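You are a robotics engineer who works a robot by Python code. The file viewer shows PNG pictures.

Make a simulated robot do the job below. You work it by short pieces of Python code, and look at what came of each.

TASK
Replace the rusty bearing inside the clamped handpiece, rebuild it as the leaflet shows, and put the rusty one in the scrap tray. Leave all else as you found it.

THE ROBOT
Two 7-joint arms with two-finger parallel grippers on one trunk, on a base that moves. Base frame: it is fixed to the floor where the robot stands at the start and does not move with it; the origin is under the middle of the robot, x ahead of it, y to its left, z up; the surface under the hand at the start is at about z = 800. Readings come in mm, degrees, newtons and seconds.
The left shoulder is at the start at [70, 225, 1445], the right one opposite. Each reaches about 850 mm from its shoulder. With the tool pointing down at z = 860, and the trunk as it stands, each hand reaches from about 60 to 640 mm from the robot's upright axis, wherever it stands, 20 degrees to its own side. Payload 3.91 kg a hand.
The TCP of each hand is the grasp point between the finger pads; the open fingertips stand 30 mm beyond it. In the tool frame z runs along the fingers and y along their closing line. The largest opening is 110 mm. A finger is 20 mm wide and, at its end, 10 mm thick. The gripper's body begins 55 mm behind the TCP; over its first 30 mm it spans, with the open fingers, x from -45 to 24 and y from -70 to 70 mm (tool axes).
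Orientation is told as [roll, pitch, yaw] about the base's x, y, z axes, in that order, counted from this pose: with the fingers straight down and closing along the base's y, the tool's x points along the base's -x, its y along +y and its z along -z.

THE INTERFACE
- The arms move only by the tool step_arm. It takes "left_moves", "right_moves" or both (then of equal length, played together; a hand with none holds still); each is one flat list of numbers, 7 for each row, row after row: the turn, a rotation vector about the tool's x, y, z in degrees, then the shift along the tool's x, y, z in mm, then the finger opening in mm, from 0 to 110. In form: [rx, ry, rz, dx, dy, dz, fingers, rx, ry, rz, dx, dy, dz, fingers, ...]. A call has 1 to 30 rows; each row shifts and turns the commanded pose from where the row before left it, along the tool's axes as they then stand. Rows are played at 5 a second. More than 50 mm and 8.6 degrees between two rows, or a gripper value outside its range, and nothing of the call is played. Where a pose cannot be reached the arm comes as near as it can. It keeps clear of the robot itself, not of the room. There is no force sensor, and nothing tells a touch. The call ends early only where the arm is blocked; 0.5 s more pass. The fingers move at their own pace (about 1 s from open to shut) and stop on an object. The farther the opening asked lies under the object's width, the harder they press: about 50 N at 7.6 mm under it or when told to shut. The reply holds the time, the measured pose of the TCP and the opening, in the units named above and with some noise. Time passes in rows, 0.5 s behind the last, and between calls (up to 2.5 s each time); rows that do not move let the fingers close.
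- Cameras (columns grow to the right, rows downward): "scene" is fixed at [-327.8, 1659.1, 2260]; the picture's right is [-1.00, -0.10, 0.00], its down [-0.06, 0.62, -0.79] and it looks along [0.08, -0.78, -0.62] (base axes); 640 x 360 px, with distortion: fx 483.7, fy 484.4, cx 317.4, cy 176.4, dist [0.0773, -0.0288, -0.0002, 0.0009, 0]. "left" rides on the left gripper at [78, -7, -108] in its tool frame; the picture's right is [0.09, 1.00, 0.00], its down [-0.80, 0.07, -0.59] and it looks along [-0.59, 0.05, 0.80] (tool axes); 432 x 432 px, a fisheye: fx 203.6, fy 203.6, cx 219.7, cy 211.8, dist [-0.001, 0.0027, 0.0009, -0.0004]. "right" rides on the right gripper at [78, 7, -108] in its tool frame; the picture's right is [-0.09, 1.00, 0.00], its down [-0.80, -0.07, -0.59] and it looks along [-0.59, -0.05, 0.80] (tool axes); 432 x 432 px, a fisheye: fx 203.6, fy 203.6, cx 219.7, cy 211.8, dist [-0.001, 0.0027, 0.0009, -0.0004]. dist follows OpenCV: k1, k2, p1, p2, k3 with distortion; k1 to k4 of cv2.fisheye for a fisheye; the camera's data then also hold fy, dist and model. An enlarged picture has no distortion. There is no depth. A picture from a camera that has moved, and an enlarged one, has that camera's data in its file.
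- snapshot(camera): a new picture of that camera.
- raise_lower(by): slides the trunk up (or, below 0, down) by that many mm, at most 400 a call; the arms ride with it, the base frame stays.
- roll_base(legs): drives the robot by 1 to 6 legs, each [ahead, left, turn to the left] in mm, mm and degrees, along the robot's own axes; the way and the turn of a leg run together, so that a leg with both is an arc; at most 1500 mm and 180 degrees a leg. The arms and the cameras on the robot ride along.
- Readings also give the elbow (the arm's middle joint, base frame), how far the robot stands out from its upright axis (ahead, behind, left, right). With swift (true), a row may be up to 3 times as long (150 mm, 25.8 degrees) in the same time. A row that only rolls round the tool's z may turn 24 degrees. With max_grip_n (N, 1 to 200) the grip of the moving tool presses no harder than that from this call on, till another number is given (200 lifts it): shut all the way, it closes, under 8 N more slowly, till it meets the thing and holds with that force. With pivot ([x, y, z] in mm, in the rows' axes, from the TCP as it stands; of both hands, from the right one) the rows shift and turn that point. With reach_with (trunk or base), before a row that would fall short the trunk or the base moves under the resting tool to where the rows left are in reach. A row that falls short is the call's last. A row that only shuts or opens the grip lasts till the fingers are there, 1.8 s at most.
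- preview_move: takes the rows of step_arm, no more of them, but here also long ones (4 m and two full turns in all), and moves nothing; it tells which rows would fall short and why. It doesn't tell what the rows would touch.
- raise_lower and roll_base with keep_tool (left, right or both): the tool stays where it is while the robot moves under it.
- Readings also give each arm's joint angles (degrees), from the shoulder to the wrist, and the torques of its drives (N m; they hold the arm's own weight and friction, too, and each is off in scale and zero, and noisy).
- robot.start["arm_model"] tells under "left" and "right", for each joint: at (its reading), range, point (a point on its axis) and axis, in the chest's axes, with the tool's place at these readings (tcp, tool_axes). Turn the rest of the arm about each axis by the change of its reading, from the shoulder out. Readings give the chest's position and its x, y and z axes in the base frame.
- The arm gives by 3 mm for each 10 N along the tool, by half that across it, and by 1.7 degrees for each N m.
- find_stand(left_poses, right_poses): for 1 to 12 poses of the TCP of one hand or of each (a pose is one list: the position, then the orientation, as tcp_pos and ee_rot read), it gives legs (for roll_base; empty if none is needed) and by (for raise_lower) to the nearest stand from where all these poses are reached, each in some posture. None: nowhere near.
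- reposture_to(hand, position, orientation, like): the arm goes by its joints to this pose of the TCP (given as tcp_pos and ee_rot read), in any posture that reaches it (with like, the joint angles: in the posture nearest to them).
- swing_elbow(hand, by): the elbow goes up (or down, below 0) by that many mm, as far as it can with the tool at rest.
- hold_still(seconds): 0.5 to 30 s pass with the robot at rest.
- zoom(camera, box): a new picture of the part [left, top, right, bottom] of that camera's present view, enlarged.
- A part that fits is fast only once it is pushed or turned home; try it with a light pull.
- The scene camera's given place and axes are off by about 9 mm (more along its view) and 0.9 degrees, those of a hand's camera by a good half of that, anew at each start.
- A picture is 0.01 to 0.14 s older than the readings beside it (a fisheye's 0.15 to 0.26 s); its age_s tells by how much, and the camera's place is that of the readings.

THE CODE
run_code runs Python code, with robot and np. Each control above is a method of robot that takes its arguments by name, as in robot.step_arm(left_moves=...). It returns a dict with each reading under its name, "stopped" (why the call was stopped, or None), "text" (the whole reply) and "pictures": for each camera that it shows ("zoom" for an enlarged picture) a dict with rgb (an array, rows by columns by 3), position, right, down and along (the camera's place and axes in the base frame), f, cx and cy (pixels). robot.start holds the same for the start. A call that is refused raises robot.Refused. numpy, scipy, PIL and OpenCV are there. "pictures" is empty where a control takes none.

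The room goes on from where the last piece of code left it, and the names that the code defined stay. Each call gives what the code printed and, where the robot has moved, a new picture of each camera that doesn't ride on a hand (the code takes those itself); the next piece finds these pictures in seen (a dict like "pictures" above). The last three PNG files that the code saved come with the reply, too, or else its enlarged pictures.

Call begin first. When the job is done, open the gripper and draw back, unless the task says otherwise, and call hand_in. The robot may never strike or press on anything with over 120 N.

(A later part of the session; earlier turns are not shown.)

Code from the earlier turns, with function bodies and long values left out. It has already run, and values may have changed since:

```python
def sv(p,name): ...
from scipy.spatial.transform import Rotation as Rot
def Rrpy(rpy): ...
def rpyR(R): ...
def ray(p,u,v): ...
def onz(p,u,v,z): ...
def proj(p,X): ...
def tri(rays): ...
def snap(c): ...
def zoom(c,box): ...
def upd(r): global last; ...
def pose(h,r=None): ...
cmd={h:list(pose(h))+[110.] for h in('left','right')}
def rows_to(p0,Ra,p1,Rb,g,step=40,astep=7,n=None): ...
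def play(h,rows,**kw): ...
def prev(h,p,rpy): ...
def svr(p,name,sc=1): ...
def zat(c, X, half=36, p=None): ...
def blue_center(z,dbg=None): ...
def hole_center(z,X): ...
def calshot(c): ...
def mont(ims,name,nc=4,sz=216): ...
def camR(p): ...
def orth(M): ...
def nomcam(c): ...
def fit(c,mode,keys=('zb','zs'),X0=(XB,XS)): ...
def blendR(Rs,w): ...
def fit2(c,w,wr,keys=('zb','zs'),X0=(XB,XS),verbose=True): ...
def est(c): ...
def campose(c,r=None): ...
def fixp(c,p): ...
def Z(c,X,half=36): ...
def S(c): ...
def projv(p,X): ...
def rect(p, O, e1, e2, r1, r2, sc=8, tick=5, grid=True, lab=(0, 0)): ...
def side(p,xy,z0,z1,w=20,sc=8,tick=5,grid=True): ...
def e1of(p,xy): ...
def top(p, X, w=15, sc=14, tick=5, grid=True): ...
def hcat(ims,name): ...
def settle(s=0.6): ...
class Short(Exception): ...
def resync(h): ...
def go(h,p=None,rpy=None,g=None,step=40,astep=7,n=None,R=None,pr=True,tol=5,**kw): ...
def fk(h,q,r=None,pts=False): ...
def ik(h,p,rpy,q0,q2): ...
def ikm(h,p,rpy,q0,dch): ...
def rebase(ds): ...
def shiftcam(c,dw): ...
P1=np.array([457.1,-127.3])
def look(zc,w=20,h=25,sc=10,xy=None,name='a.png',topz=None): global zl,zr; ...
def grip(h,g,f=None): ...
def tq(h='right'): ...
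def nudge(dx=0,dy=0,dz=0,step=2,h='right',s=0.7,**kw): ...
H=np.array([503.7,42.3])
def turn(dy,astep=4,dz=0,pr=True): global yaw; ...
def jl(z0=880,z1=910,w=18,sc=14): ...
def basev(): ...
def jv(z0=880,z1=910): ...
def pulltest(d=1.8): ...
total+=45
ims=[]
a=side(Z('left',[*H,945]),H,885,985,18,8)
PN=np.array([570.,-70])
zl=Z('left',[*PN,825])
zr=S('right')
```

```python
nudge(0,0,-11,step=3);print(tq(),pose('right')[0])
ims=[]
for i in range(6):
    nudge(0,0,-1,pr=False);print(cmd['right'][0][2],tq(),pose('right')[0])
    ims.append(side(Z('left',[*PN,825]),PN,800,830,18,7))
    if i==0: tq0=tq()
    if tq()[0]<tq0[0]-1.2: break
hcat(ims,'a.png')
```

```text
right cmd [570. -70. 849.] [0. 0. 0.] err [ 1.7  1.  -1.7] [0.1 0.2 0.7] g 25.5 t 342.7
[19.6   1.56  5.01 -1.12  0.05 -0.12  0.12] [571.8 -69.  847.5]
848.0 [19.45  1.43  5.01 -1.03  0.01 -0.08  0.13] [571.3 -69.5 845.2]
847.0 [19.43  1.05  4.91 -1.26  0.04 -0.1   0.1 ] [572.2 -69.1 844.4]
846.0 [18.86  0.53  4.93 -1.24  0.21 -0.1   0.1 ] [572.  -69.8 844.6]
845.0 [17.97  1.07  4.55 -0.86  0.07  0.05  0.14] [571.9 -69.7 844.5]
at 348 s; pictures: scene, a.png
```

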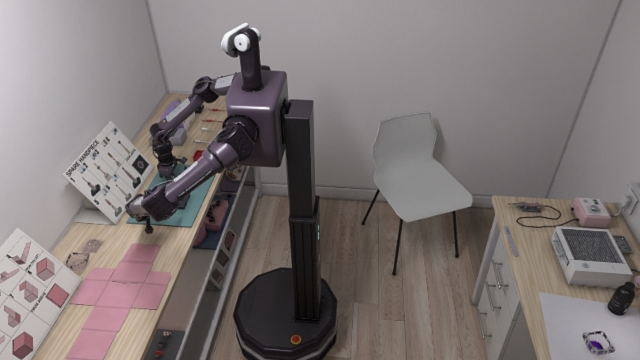

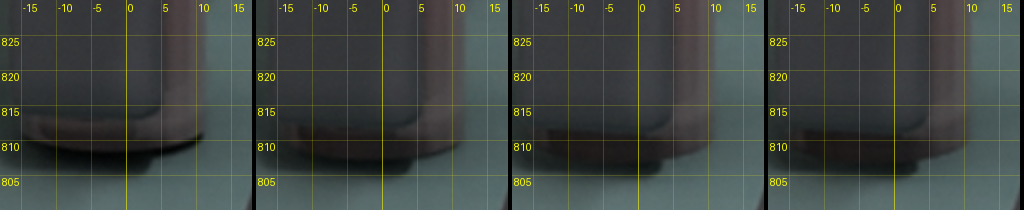

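```python
nudge(0,0,1)
grip('right',50)
def rebase_cmd(d,dyaw=0,h='right'):
    cmd[h][0]=cmd[h][0]+np.array(d,float);cmd[h][1]=Rot.from_euler('z',dyaw,degrees=True).as_matrix()@cmd[h][1]
rebase_cmd([1.0,0.4,-1.6],0.55)
NOSEPOSE=cmd['right'][0].copy();print(NOSEPOSE)
nudge(0,0,70,step=10)
a=side(Z('left',[*PN,845]),PN,800,890,25,7)
go('right',[*PN,1020],[0,0,0],g=32)
H=np.array([502.7,42.2])
go('right',[*H,1005],step=25);settle()
zr=Z('right',[*H,935]);t_=top(zr,[*H,934.5],14,16)
hcat([a,t_],'b.png')
go('right',[*H,962],step=10);settle()
look(932,20,20,12,topz=934.5)
```

```text
right cmd [570. -70. 846.] [0. 0. 0.] err [ 1.7  0.3 -1.5] [0.  0.  0.8] g 25.5 t 348.7
grip 50.5 err [ 1.3  1.4 -1.3] [19.43, 1.07, 4.63, -1.09, 0.02, -0.1, 0.12]
[571.  -69.6 844.4]
right cmd [571.  -69.6 914.4] [0.   0.   0.55] err [0.8 0.7 0.8] [-0.    0.1   0.25] g 50.5 t 352.8
right cmd [ 570.  -70. 1020.] [0. 0. 0.] err [0.3 1.  1.4] [0.  0.  0.3] g 34.5 t 354.5
right cmd [ 502.7   42.2 1005. ] [0. 0. 0.] err [ 0.5 -0.3  1.3] [-0.1  0.1  0.3] g 31.8 t 356.3
right cmd [502.7  42.2 962. ] [0. 0. 0.] err [0.7 1.2 0.5] [-0.1  0.1  0.3] g 31.8 t 358.2
at 359 s; pictures: scene, b.png, a.png
```

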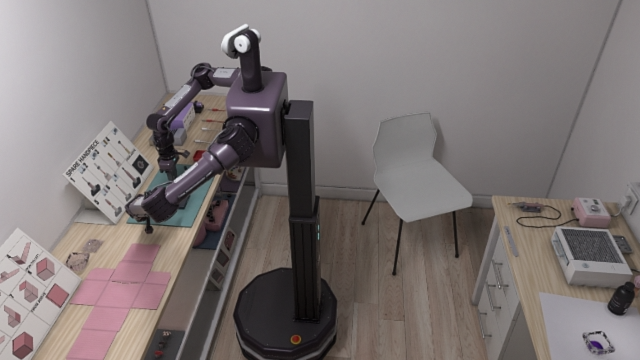

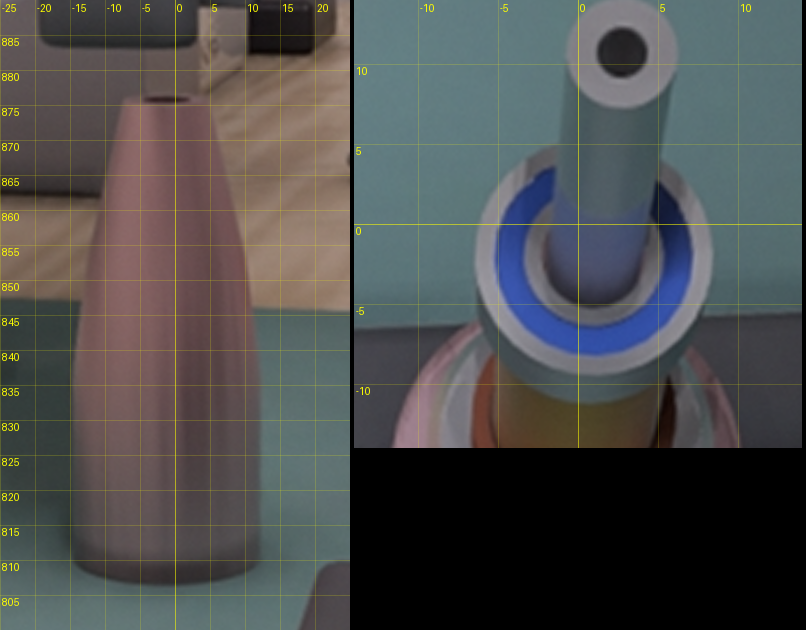

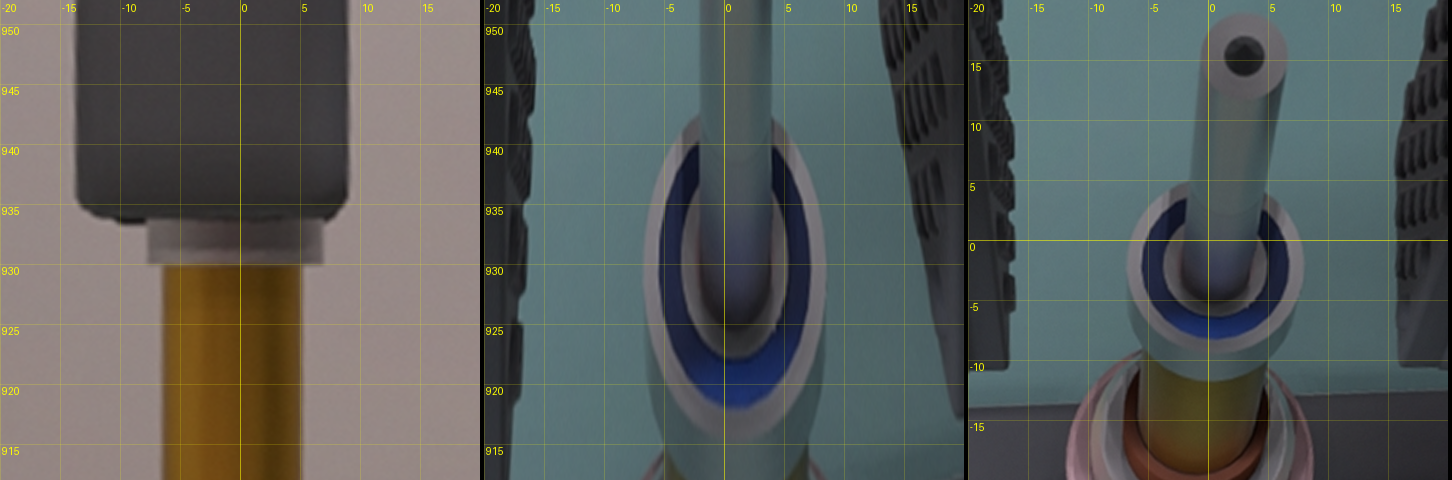

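```python
nudge(-1.5,-0.9,-3.3)
look(932,20,20,12,topz=934.5)
```

```text
right cmd [501.2  41.3 958.7] [0. 0. 0.] err [-0.5  1.1  0.7] [-0.1  0.1  0.3] g 31.8 t 359.6
at 360 s; pictures: scene, a.png
```

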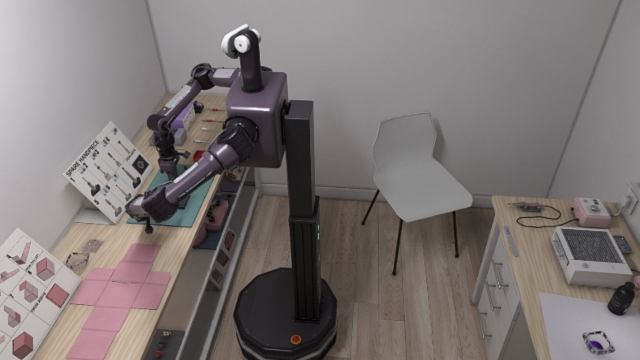

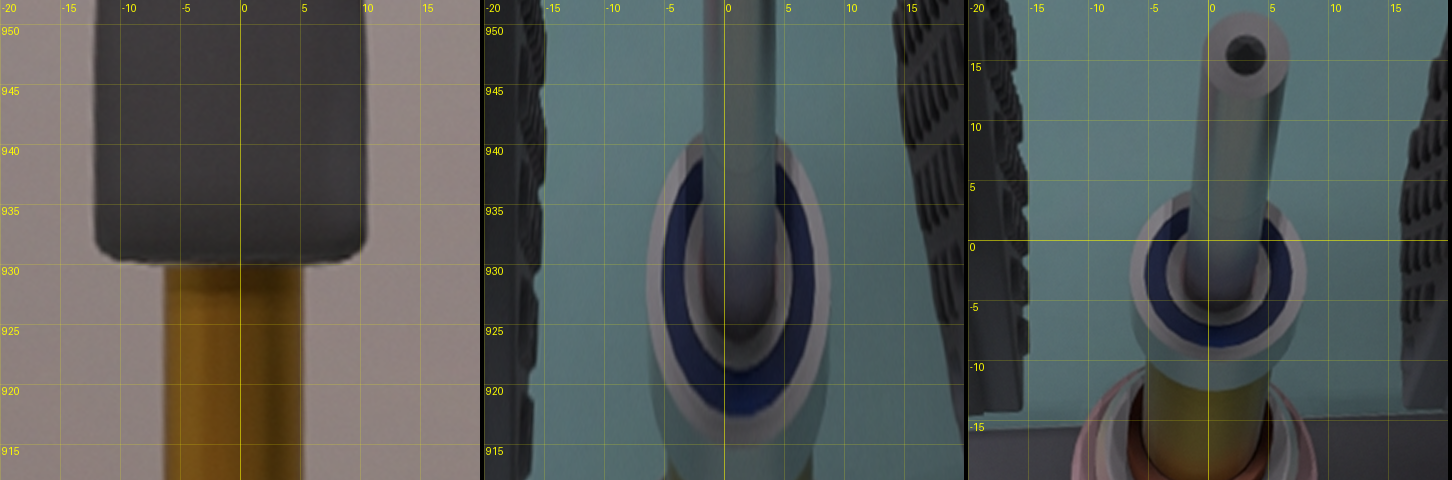

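```python
nudge(0,0,0.7)
grip('right',0,22);print(tq())
ims=[side(Z('left',[*H,940]),H,920,970,15,12)]
nudge(0,0,5,step=1);print(tq());ims.append(side(Z('left',[*H,940]),H,920,970,15,12))
hcat(ims,'a.png')
```

```text
right cmd [501.2  41.3 959.4] [0. 0. 0.] err [-0.5  1.   0.1] [-0.1  0.1  0.3] g 31.8 t 360.5
grip 13.8 err [-0.4  1.1  1.3] [16.56, 0.52, 6.84, 0.89, 0.04, 0.11, 0.12]
[16.56  0.52  6.84  0.89  0.04  0.11  0.12]
right cmd [501.2  41.3 964.4] [0. 0. 0.] err [-0.7  2.1  1. ] [-0.1 -0.1  0.3] g 13.8 t 365.3
[17.31  0.17  7.21  0.62 -0.02  0.08  0.1 ]
at 366 s; pictures: scene, a.png
```

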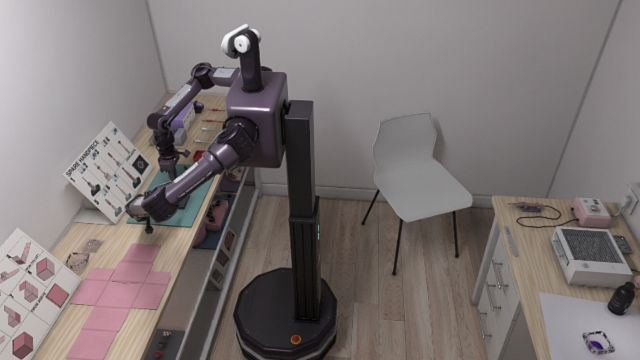

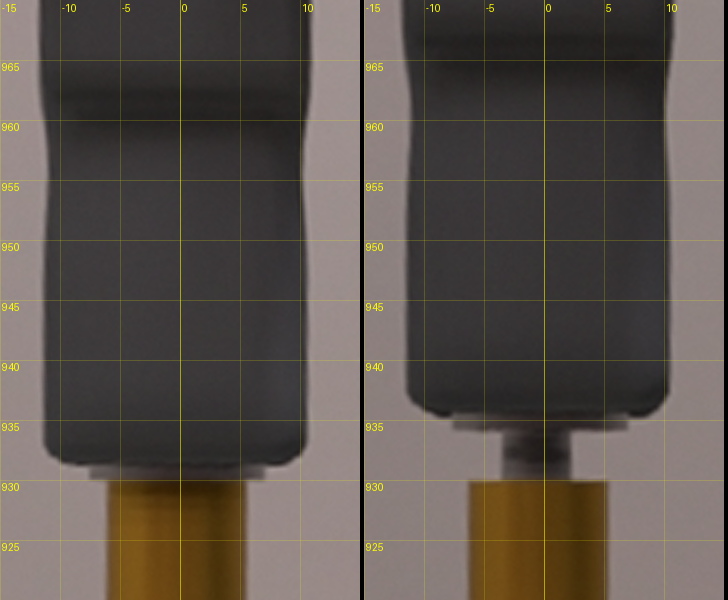

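```python
nudge(0,0,15,step=1.5);print(tq())
nudge(0,0,15,step=1.5);print(tq())
look(962,15,15,16,topz=969)
```

```text
right cmd [501.2  41.3 979.4] [0. 0. 0.] err [-0.4  1.  -0.9] [-0.1 -0.   0.3] g 13.8 t 368.1
[17.57 -0.46  7.32  0.4   0.16 -0.08  0.12]
right cmd [501.2  41.3 994.4] [0. 0. 0.] err [0.8 0.1 0.7] [-0.1 -0.   0.3] g 13.8 t 371.4
[17.64  0.25  7.54  0.26  0.03 -0.11  0.12]
at 372 s; pictures: scene, a.png
```

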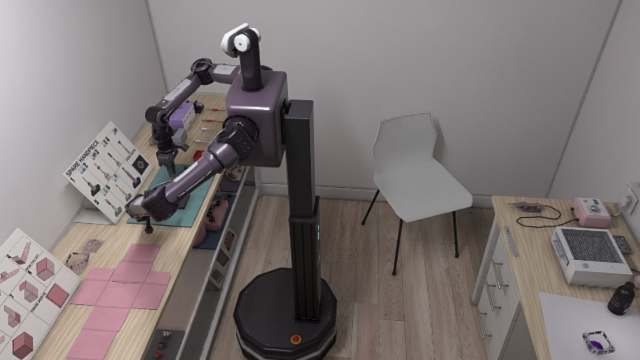

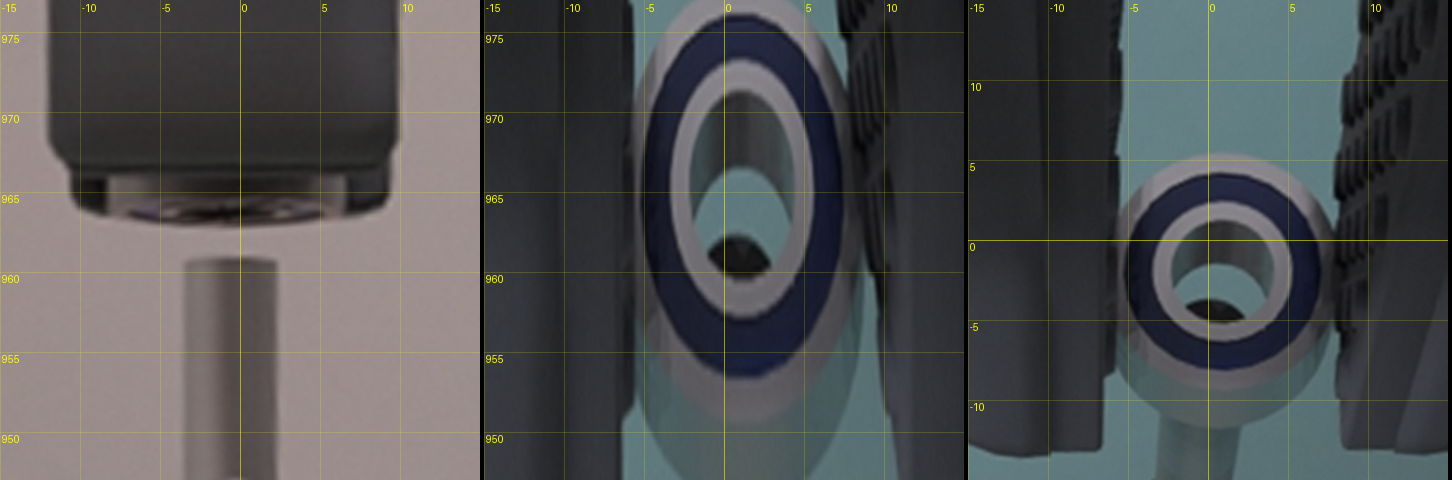

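```python
nudge(0,0,15,step=8)
go('right',[*P1,1009],step=25)
go('right',[*P1,864],step=25);settle()
look(830,15,15,16,xy=P1,topz=838)
```

```text
right cmd [ 501.2   41.3 1009.4] [0. 0. 0.] err [-0.2  0.6 -0.4] [-0.1 -0.   0.3] g 13.8 t 373.0
right cmd [ 457.1 -127.3 1009. ] [0. 0. 0.] err [0.9 0.  0.7] [-0.1 -0.   0.3] g 13.8 t 375.6
right cmd [ 457.1 -127.3  864. ] [0. 0. 0.] err [ 1.4  0.1 -1.3] [0.  0.  0.3] g 13.8 t 377.9
at 379 s; pictures: scene, a.png
```

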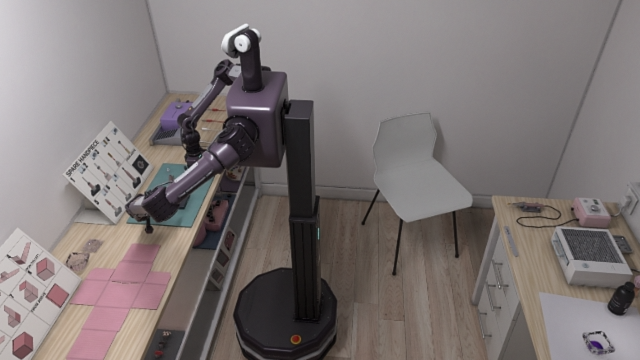

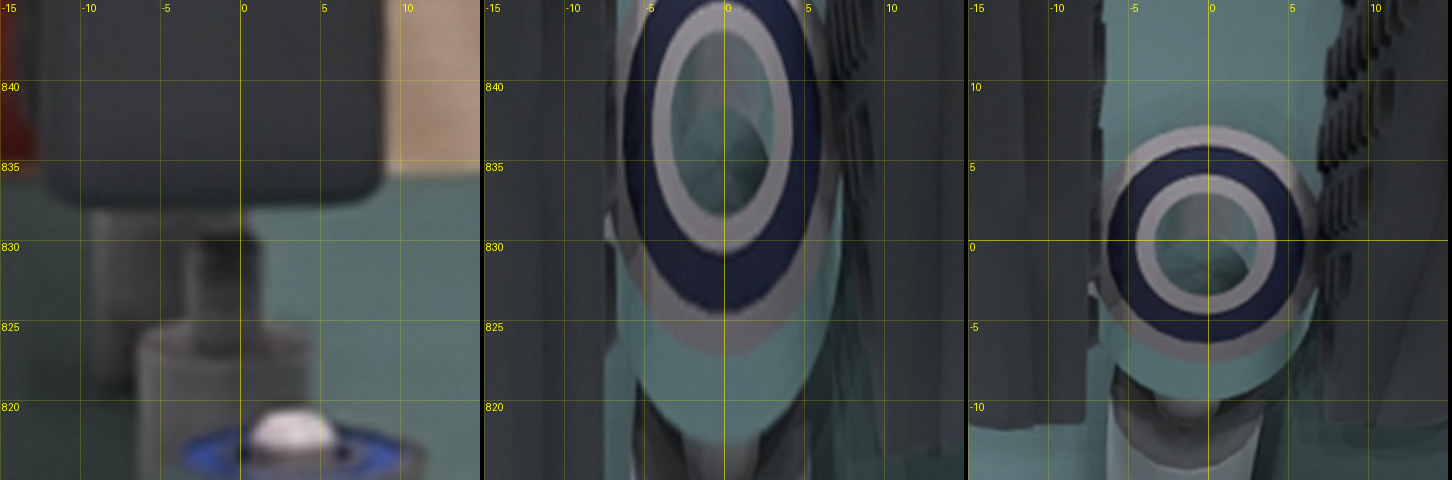

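```python
nudge(-1.5,0,-3);print(tq())
look(830,15,15,16,xy=P1,topz=835,name='b.png')
nudge(0,0,-4,step=1);print(tq())
look(830,15,15,16,xy=P1,topz=831)
```

```text
right cmd [ 455.6 -127.3  861. ] [0. 0. 0.] err [ 0.4  0.4 -1.4] [0.  0.  0.3] g 13.8 t 379.2
[15.08  2.18  6.07  1.05  0.   -0.08  0.08]
right cmd [ 455.6 -127.3  857. ] [0. 0. 0.] err [ 1.5 -0.1 -0.5] [0.  0.  0.3] g 13.8 t 381.0
[15.18  2.69  6.09  0.87 -0.01 -0.12  0.12]
at 382 s; pictures: scene, b.png, a.png
```

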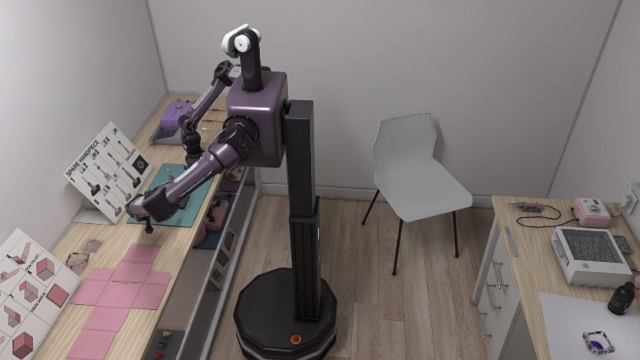

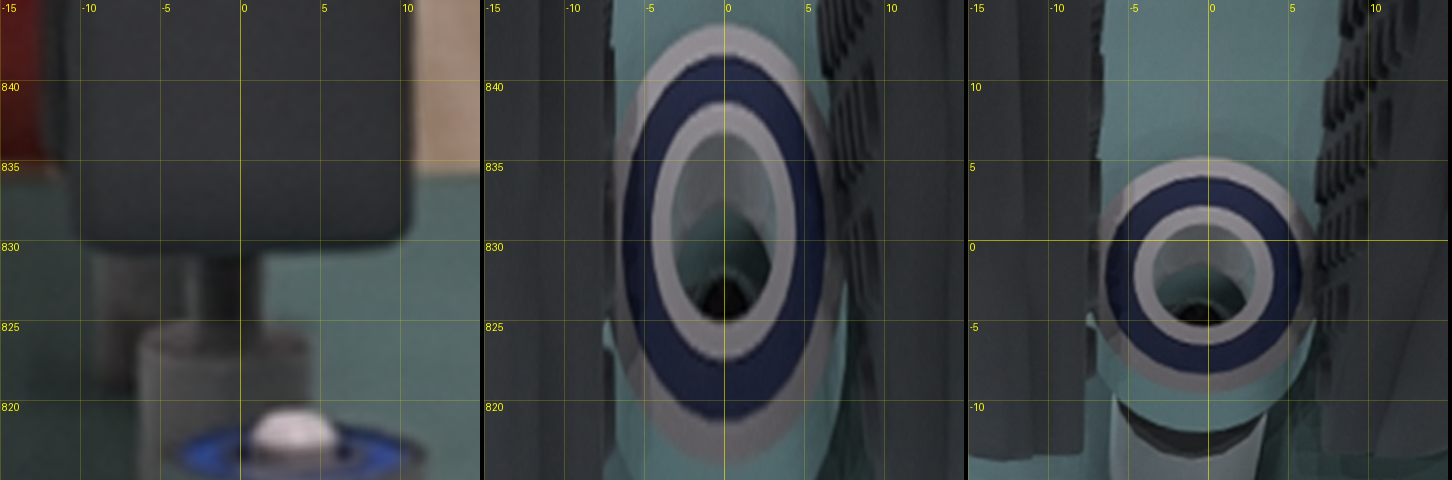

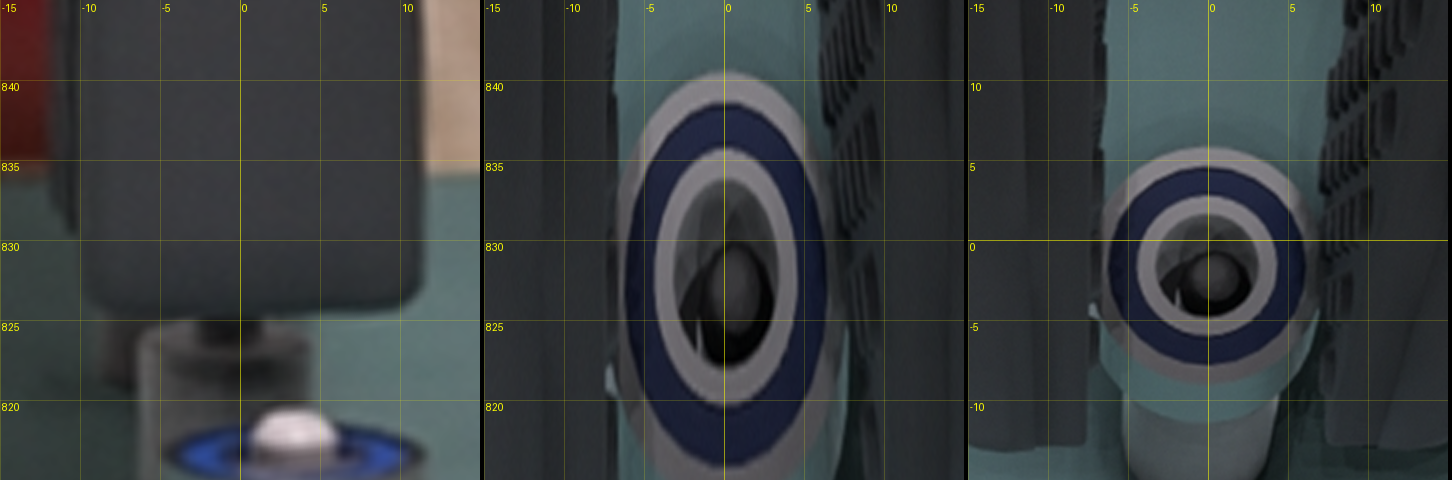

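```python
nudge(0.3,-0.4,-4.3,step=1);print(tq())
grip('right',30)
B2POSE=cmd['right'][0].copy()
nudge(0,0,20,step=5)
look(828,15,15,16,xy=P1,topz=826.6)
```

```text
right cmd [ 455.9 -127.7  852.7] [0. 0. 0.] err [ 0.6 -0.7  1.1] [-0.1 -0.   0.3] g 13.8 t 382.9
[13.92  1.44  5.9   1.52  0.27  0.18  0.1 ]
grip 29.9 err [ 0.3  0.4 -0.4] [14.75, 2.68, 5.97, 0.94, 0.0, -0.08, 0.1]
right cmd [ 455.9 -127.7  872.7] [0. 0. 0.] err [-0.6  1.6  0.2] [-0.2  0.2  0.3] g 29.9 t 387.0
at 388 s; pictures: scene, a.png
```

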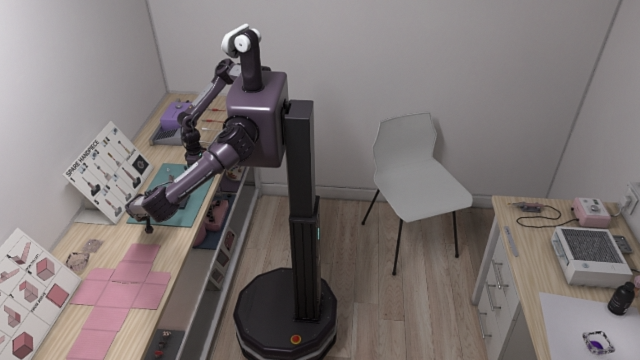

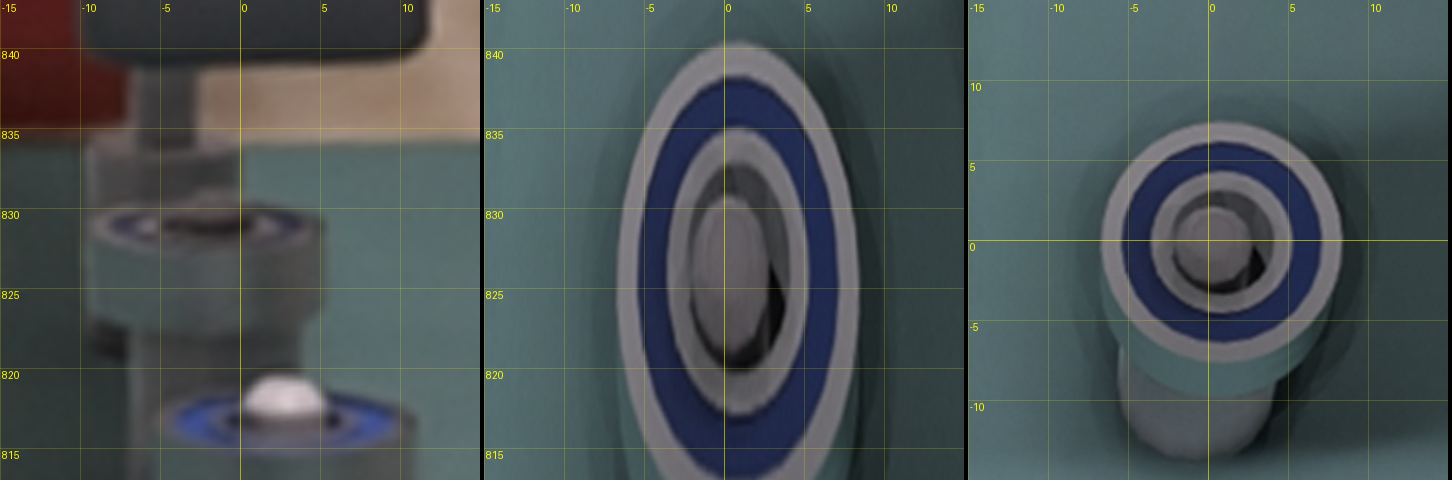

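```python
go('right',[*P1,1005],g=28)
H=np.array([501.4,41.5])
go('right',[*H,1005],step=25)
go('right',[*H,943],step=10);settle()
look(920,20,20,12,topz=929.5)
```

```text
right cmd [ 457.1 -127.3 1005. ] [0. 0. 0.] err [ 1.1 -0.8 -0.3] [ 0.  -0.1  0.2] g 28.0 t 389.1
right cmd [ 501.4   41.5 1005. ] [0. 0. 0.] err [-0.9  0.4  0.7] [ 0.  -0.1  0.3] g 28.0 t 391.6
right cmd [501.4  41.5 943. ] [0. 0. 0.] err [-0.4 -0.2 -0.8] [-0.1 -0.1  0.2] g 28.0 t 393.4
at 394 s; pictures: scene, a.png
```

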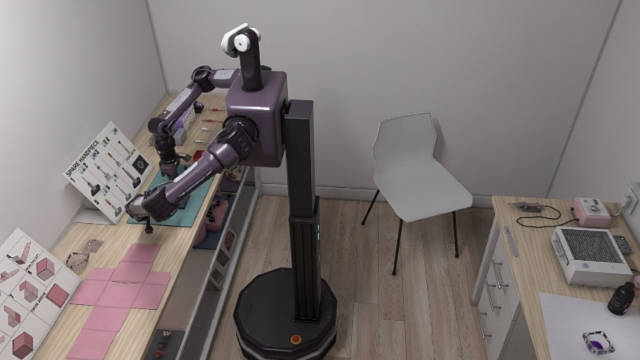

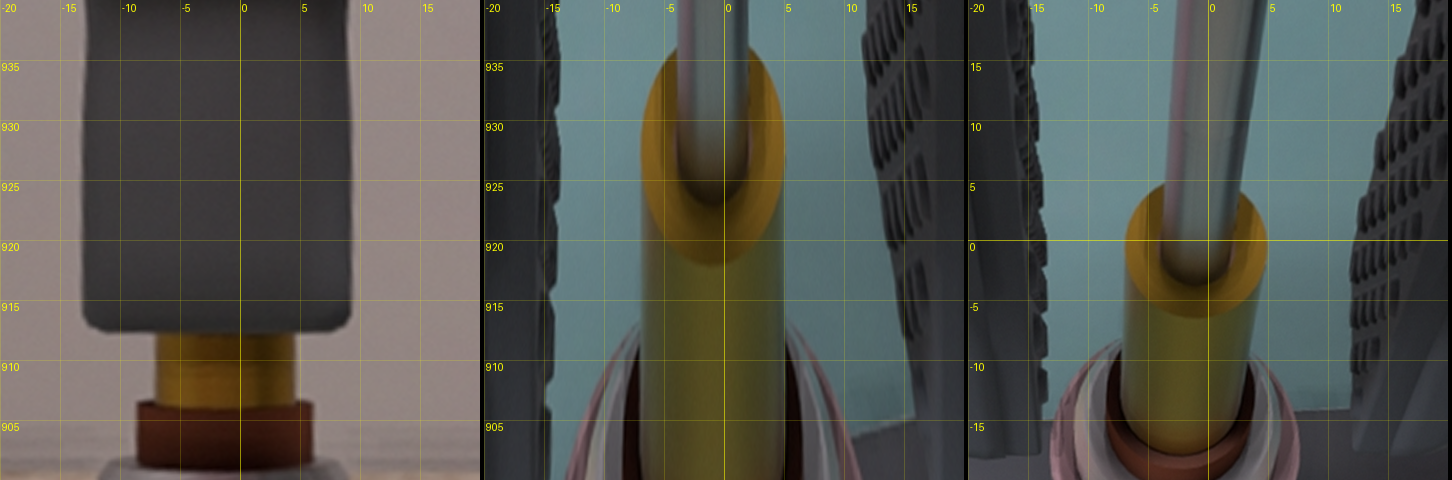

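```python
nudge(-0.3,1.0,0.5)
look(920,20,20,12,topz=929.5,name='b.png')
grip('right',0,22);print(tq())
ims=[]
for dz in(6,25,29):
    nudge(0,0,dz,step=1.5 if dz<10 else 2);print(tq());ims.append(side(Z('left',[*H,940]),H,900,985,15,8))
hcat(ims,'a.png')
```

```text
right cmd [501.1  42.5 943.5] [0. 0. 0.] err [-1.1 -0.7 -1.2] [-0.1 -0.1  0.2] g 28.0 t 394.6
grip 10.9 err [-1.1 -0.8 -0.7] [16.4, 0.97, 5.95, 0.65, -0.28, 0.02, 0.11]
[16.4   0.97  5.95  0.65 -0.28  0.02  0.11]
right cmd [501.1  42.5 949.5] [0. 0. 0.] err [ 1.6  0.8 -2. ] [-0.2 -0.   0.3] g 10.9 t 398.7
[17.85 -0.27  7.46  0.42  0.2   0.    0.11]
right cmd [501.1  42.5 974.5] [0. 0. 0.] err [-0.1  0.2 -1.6] [-0.2 -0.   0.3] g 10.9 t 402.3
[18.24 -0.17  7.58  0.    0.35 -0.12  0.16]
right cmd [ 501.1   42.5 1003.5] [0. 0. 0.] err [-1.1  2.  -1.6] [-0.2 -0.   0.4] g 10.9 t 406.3
[18.32  1.02  7.48 -0.25 -0.01 -0.03  0.07]
at 407 s; pictures: scene, b.png, a.png
```

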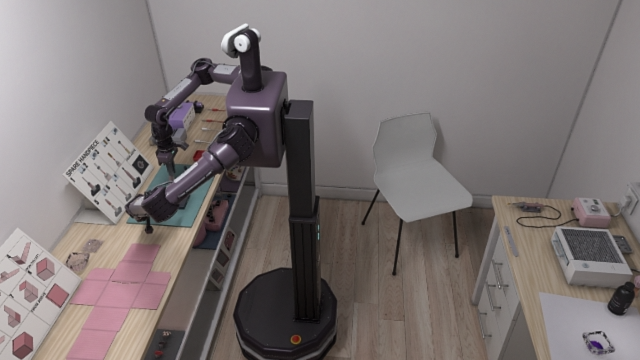

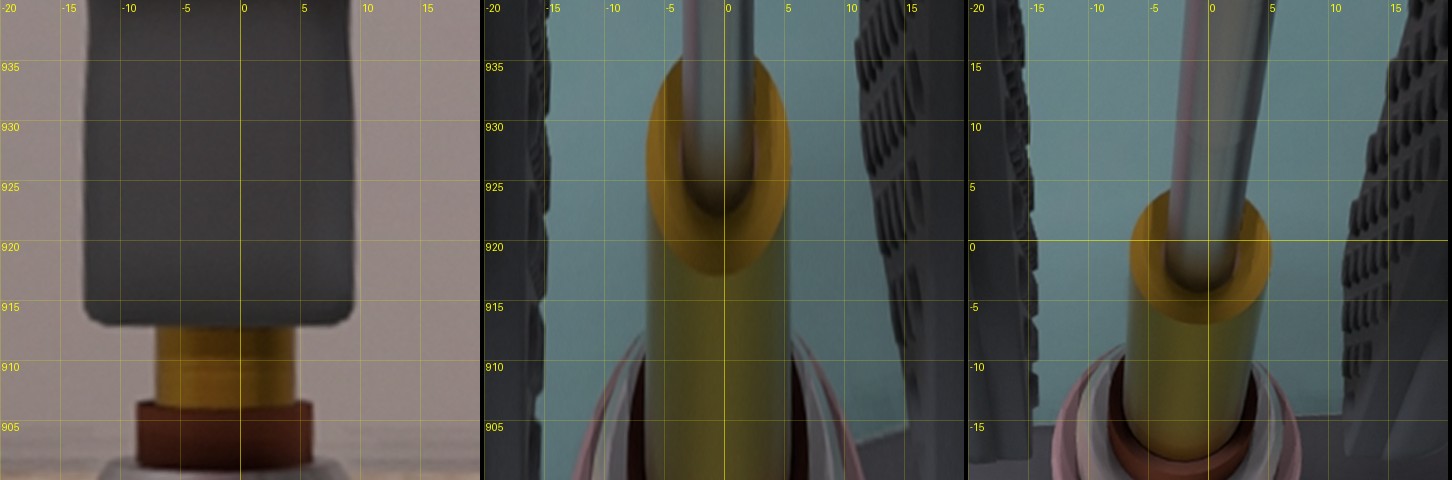

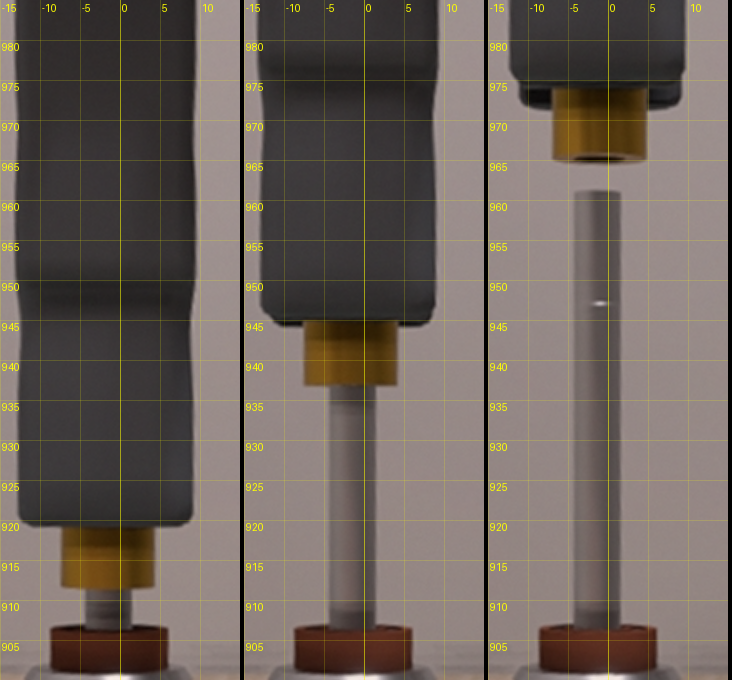

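```python
nudge(0,0,12,step=8)
P2=np.array([456.0,-177.7])
go('right',[*P2,1015],step=25)
go('right',[*P2,875],step=25);nudge(0,0,-5)
look(830,15,18,14,xy=P2,topz=821.5)
```

```text
right cmd [ 501.1   42.5 1015.5] [0. 0. 0.] err [ 1.2  1.  -0.7] [-0.2 -0.1  0.3] g 10.9 t 407.9
right cmd [ 456.  -177.7 1015. ] [0. 0. 0.] err [-0.6 -0.7 -0.5] [-0.1 -0.   0.3] g 10.9 t 411.5
right cmd [ 456.  -177.7  875. ] [0. 0. 0.] err [ 1.1  1.  -3.3] [-0.1  0.1  0.3] g 10.9 t 413.1
right cmd [ 456.  -177.7  870. ] [0. 0. 0.] err [ 0.8 -0.1 -2.2] [-0.1 -0.   0.3] g 10.9 t 414.0
at 415 s; pictures: scene, a.png
```

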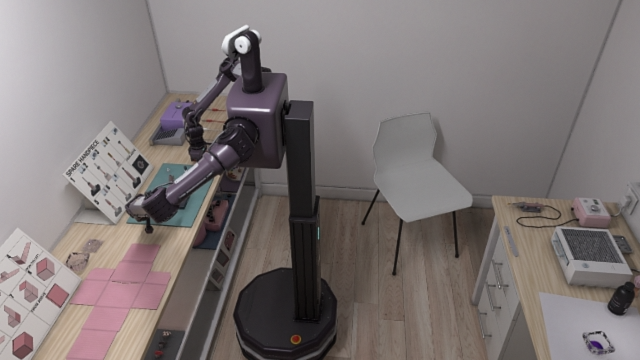

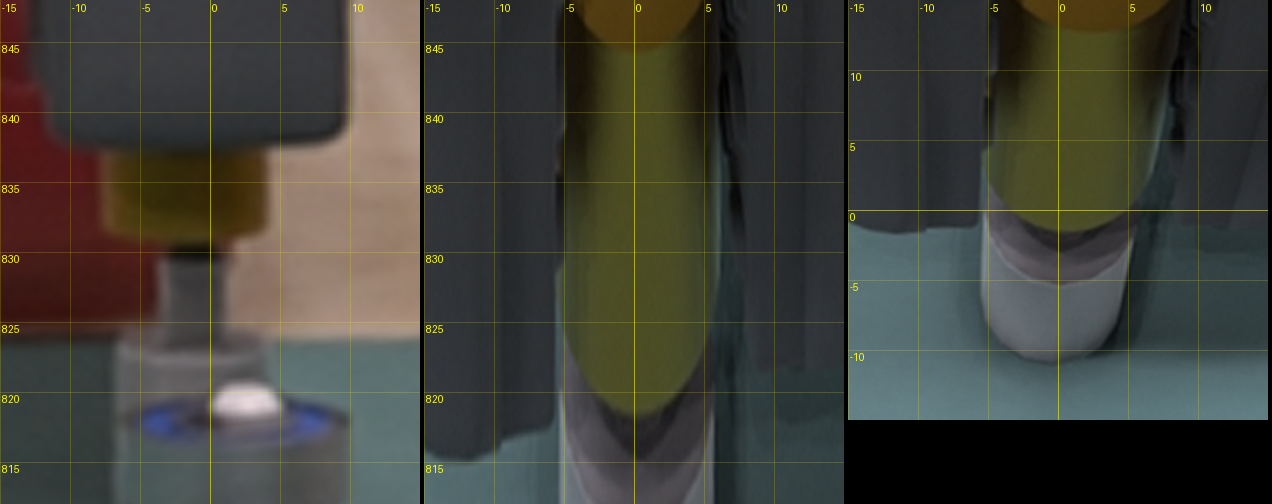

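```python
nudge(-0.4,0,-4,step=1);print(tq())
nudge(0,0,-3.8,step=1);print(tq())
look(830,15,18,14,xy=P2,topz=821.5)
```

```text
right cmd [ 455.6 -177.7  866. ] [0. 0. 0.] err [ 1.3  0.3 -3.2] [-0.1 -0.   0.3] g 10.9 t 415.9
[14.32  3.08  6.08  0.3   0.02 -0.09  0.1 ]
right cmd [ 455.6 -177.7  862.2] [0. 0. 0.] err [ 1.5 -0.5 -2.2] [-0.1 -0.   0.3] g 10.9 t 417.8
[14.34  3.3   6.09  0.29  0.01 -0.1   0.12]
at 419 s; pictures: scene, a.png
```

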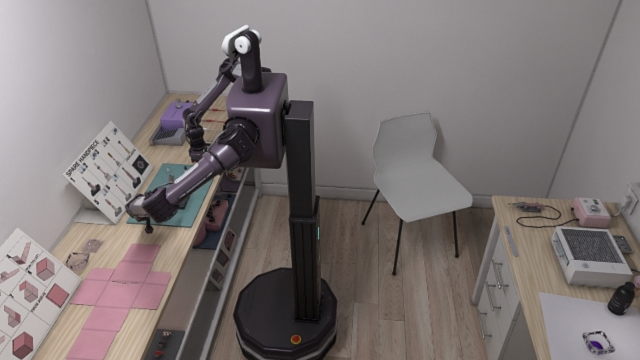

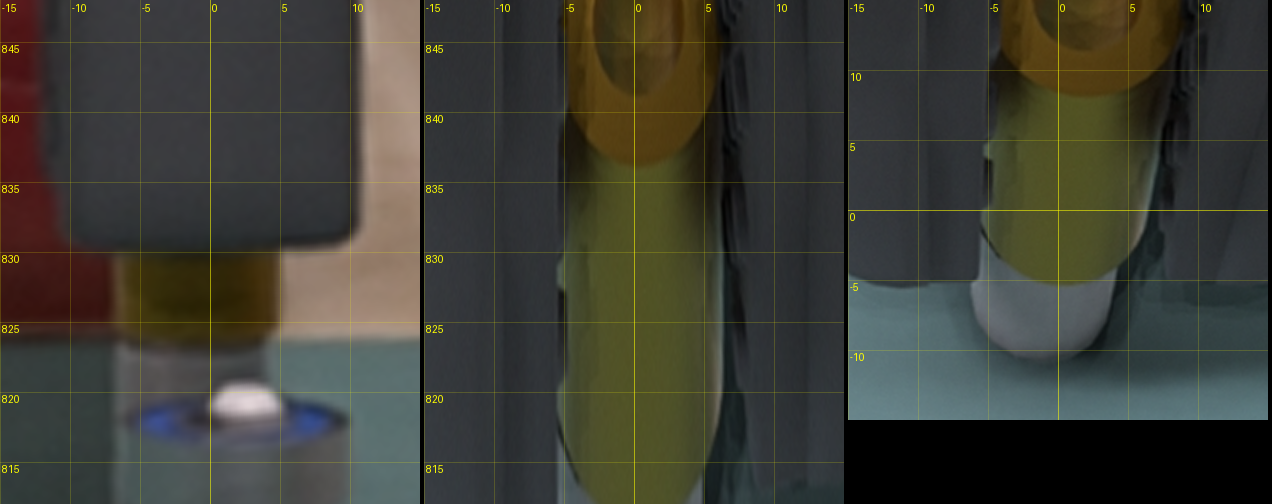

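```python
nudge(0.2,0.3,-0.4)
grip('right',28)
SPPOSE=cmd['right'][0].copy()
nudge(0,0,35,step=6)
a=side(Z('left',[*P2,835]),P2,810,860,15,10)
go('right',[470,-290,960],g=30);settle()
pt=S('right');zt=Z('right',[486,-325,810],70)
tv=top(zt,[486,-325,805],80,4,10)
hcat([a,pt['rgb'],tv],'b.png')
go('right',[470,-200,1005])
H=np.array([501.0,42.3])
go('right',[*H,1005],step=25)
go('right',[*H,940],step=10);nudge(0,0,-4)
look(905,20,15,12,topz=906)
```

```text
right cmd [ 455.8 -177.4  861.8] [0. 0. 0.] err [ 1.2 -0.8 -1.8] [-0.1 -0.   0.3] g 10.9 t 418.8
grip 27.9 err [-0.2  0.4 -2.4] [14.13, 2.91, 5.89, 0.18, 0.03, -0.1, 0.1]
right cmd [ 455.8 -177.4  896.8] [0. 0. 0.] err [-0.3 -0.1 -2.8] [-0.1 -0.   0.3] g 27.9 t 422.6
right cmd [ 470. -290.  960.] [0. 0. 0.] err [ 0.1 -0.5 -3.4] [0.1 0.1 0.2] g 30.2 t 425.1
right cmd [ 470. -200. 1005.] [0. 0. 0.] err [ 0.7 -1.5 -1.1] [0.  0.  0.1] g 30.2 t 426.7
right cmd [ 501.    42.3 1005. ] [0. 0. 0.] err [-0.4 -0.9 -2.2] [0.1 0.1 0.2] g 30.2 t 429.9
right cmd [501.   42.3 940. ] [0. 0. 0.] err [ 1.  -0.7 -2.7] [-0.   0.1  0.2] g 30.2 t 431.6
right cmd [501.   42.3 936. ] [0. 0. 0.] err [ 1.3  0.  -1.9] [-0.   0.1  0.2] g 30.2 t 432.4
at 433 s; pictures: scene, b.png, a.png
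```

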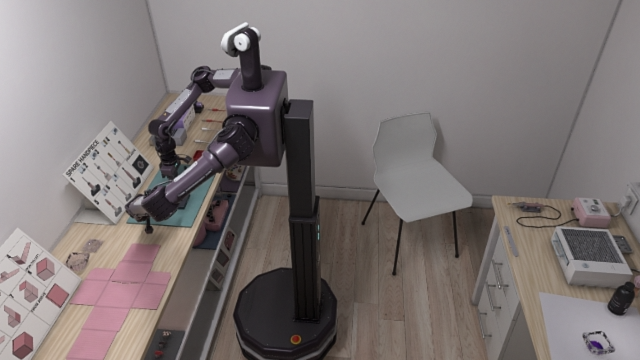

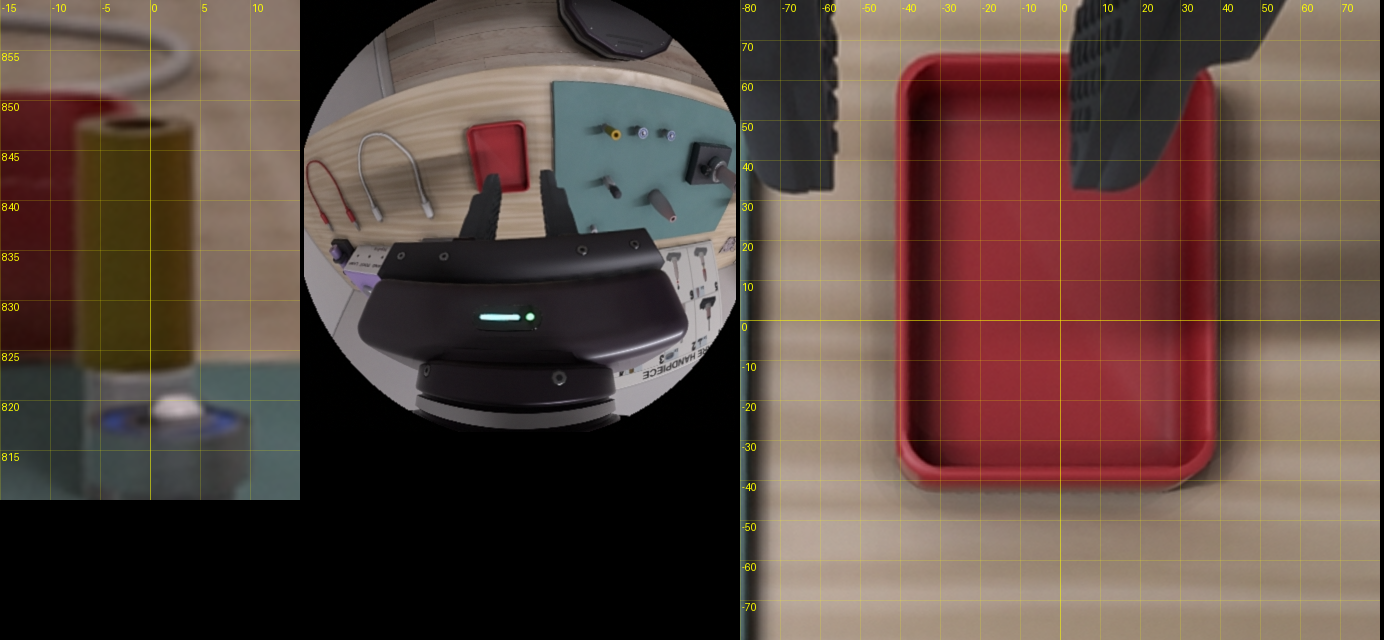

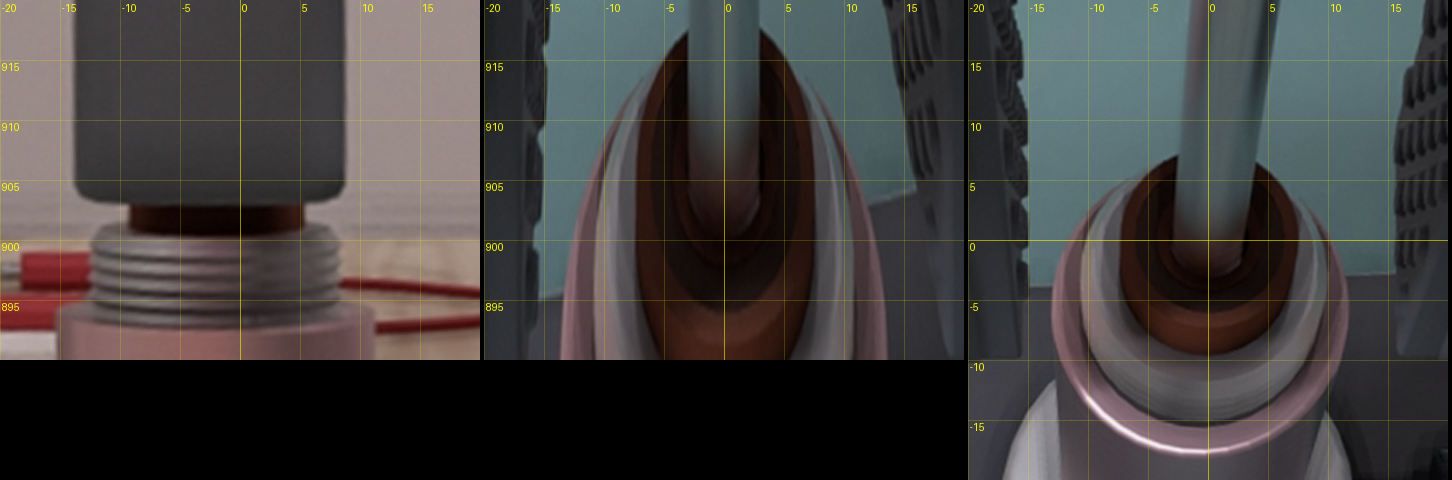

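```python
rebase_cmd([0.3,0,-2.2])
nudge(-0.3,-0.1,-3.0,step=1);print(tq())
look(905,20,15,12,topz=906,name='b.png')
grip('right',0,25);print(tq())
ims=[side(Z('left',[*H,905]),H,890,930,15,12)]
nudge(0,0,4,step=1);print(tq());ims.append(side(Z('left',[*H,905]),H,890,930,15,12))
hcat(ims,'a.png')
```

```text
right cmd [501.   42.2 930.8] [0. 0. 0.] err [ 0.2 -1.8  0.1] [-0.   0.1  0.2] g 30.2 t 434.1
[17.54  0.32  6.6   0.4   0.04 -0.05  0.15]
grip 13.7 err [ 0.4 -1.3  0.1] [17.32, 1.35, 6.13, 0.33, -0.74, -0.01, 0.14]
[17.32  1.35  6.13  0.33 -0.74 -0.01  0.14]
right cmd [501.   42.2 934.8] [0. 0. 0.] err [ 0.3  0.  -1. ] [0.1 0.  0.4] g 13.7 t 438.5
[17.13  0.87  6.25  0.82 -0.63  0.02  0.11]
at 439 s; pictures: scene, b.png, a.png
```

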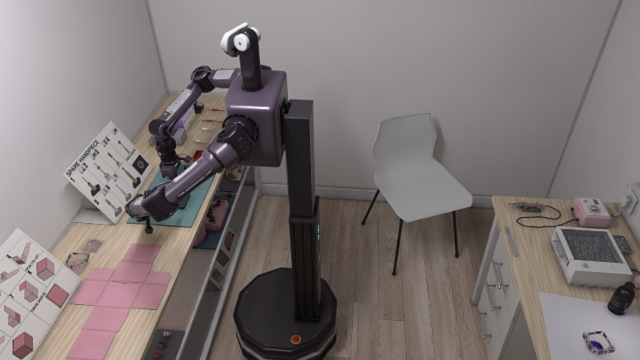

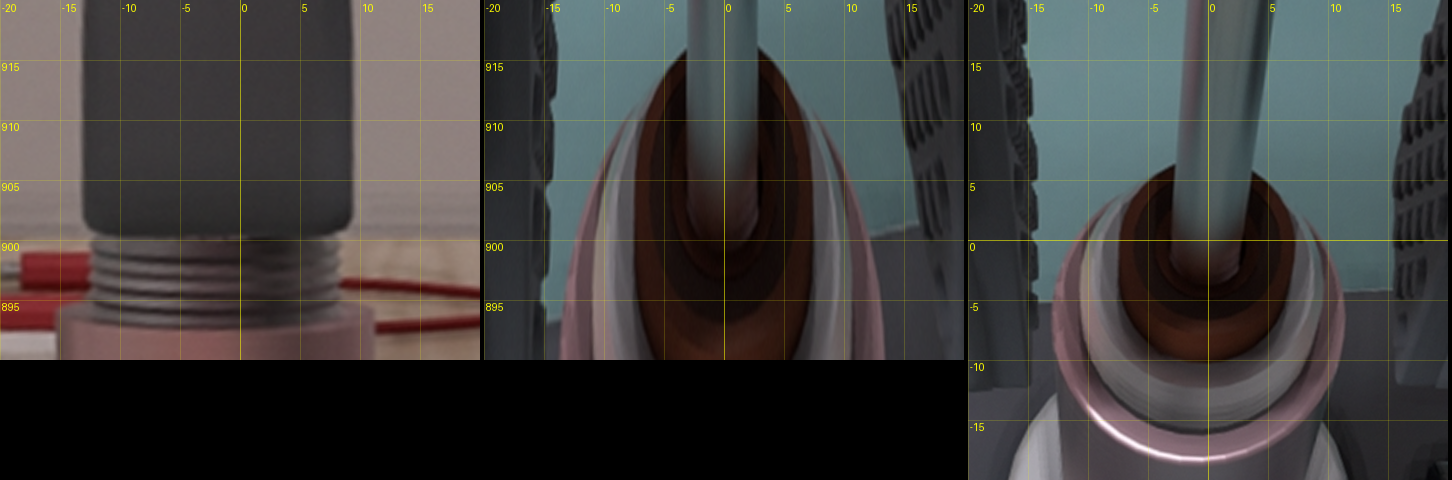

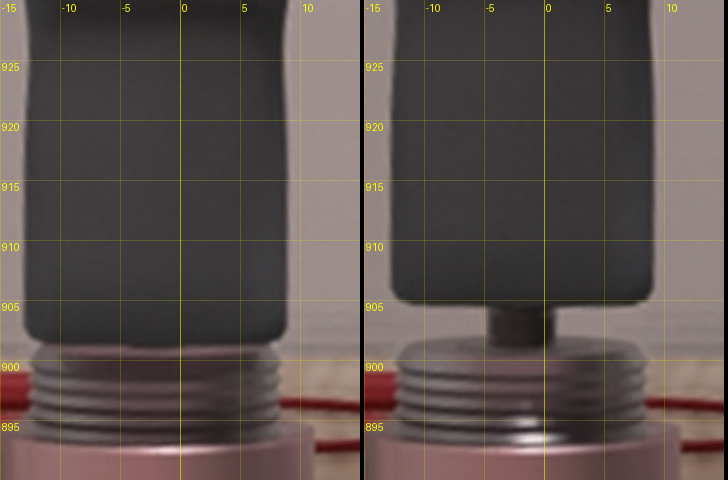

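```python
nudge(0,0.5,5,step=1.5);print(tq())
nudge(0,0,25,step=2);print(tq())
nudge(0,0,30,step=2);print(tq())
look(962,15,15,16,topz=969)
```

```text
right cmd [501.   42.7 939.8] [0. 0. 0.] err [-0.1 -0.2 -0.6] [-0.1 -0.1  0.3] g 13.7 t 440.2
[16.35 -0.24  6.57  1.2  -0.31  0.39  0.13]
right cmd [501.   42.7 964.8] [0. 0. 0.] err [ 0.3 -0.9 -1.6] [ 0.  -0.1  0.3] g 13.7 t 443.8
[16.95 -0.25  6.8   1.3  -0.24  0.39  0.13]
right cmd [501.   42.7 994.8] [0. 0. 0.] err [ 0.  -1.   0.9] [-0.1 -0.   0.3] g 13.7 t 447.9
[17.83  0.21  7.27  0.12  0.04 -0.07  0.13]
at 449 s; pictures: scene, a.png
```

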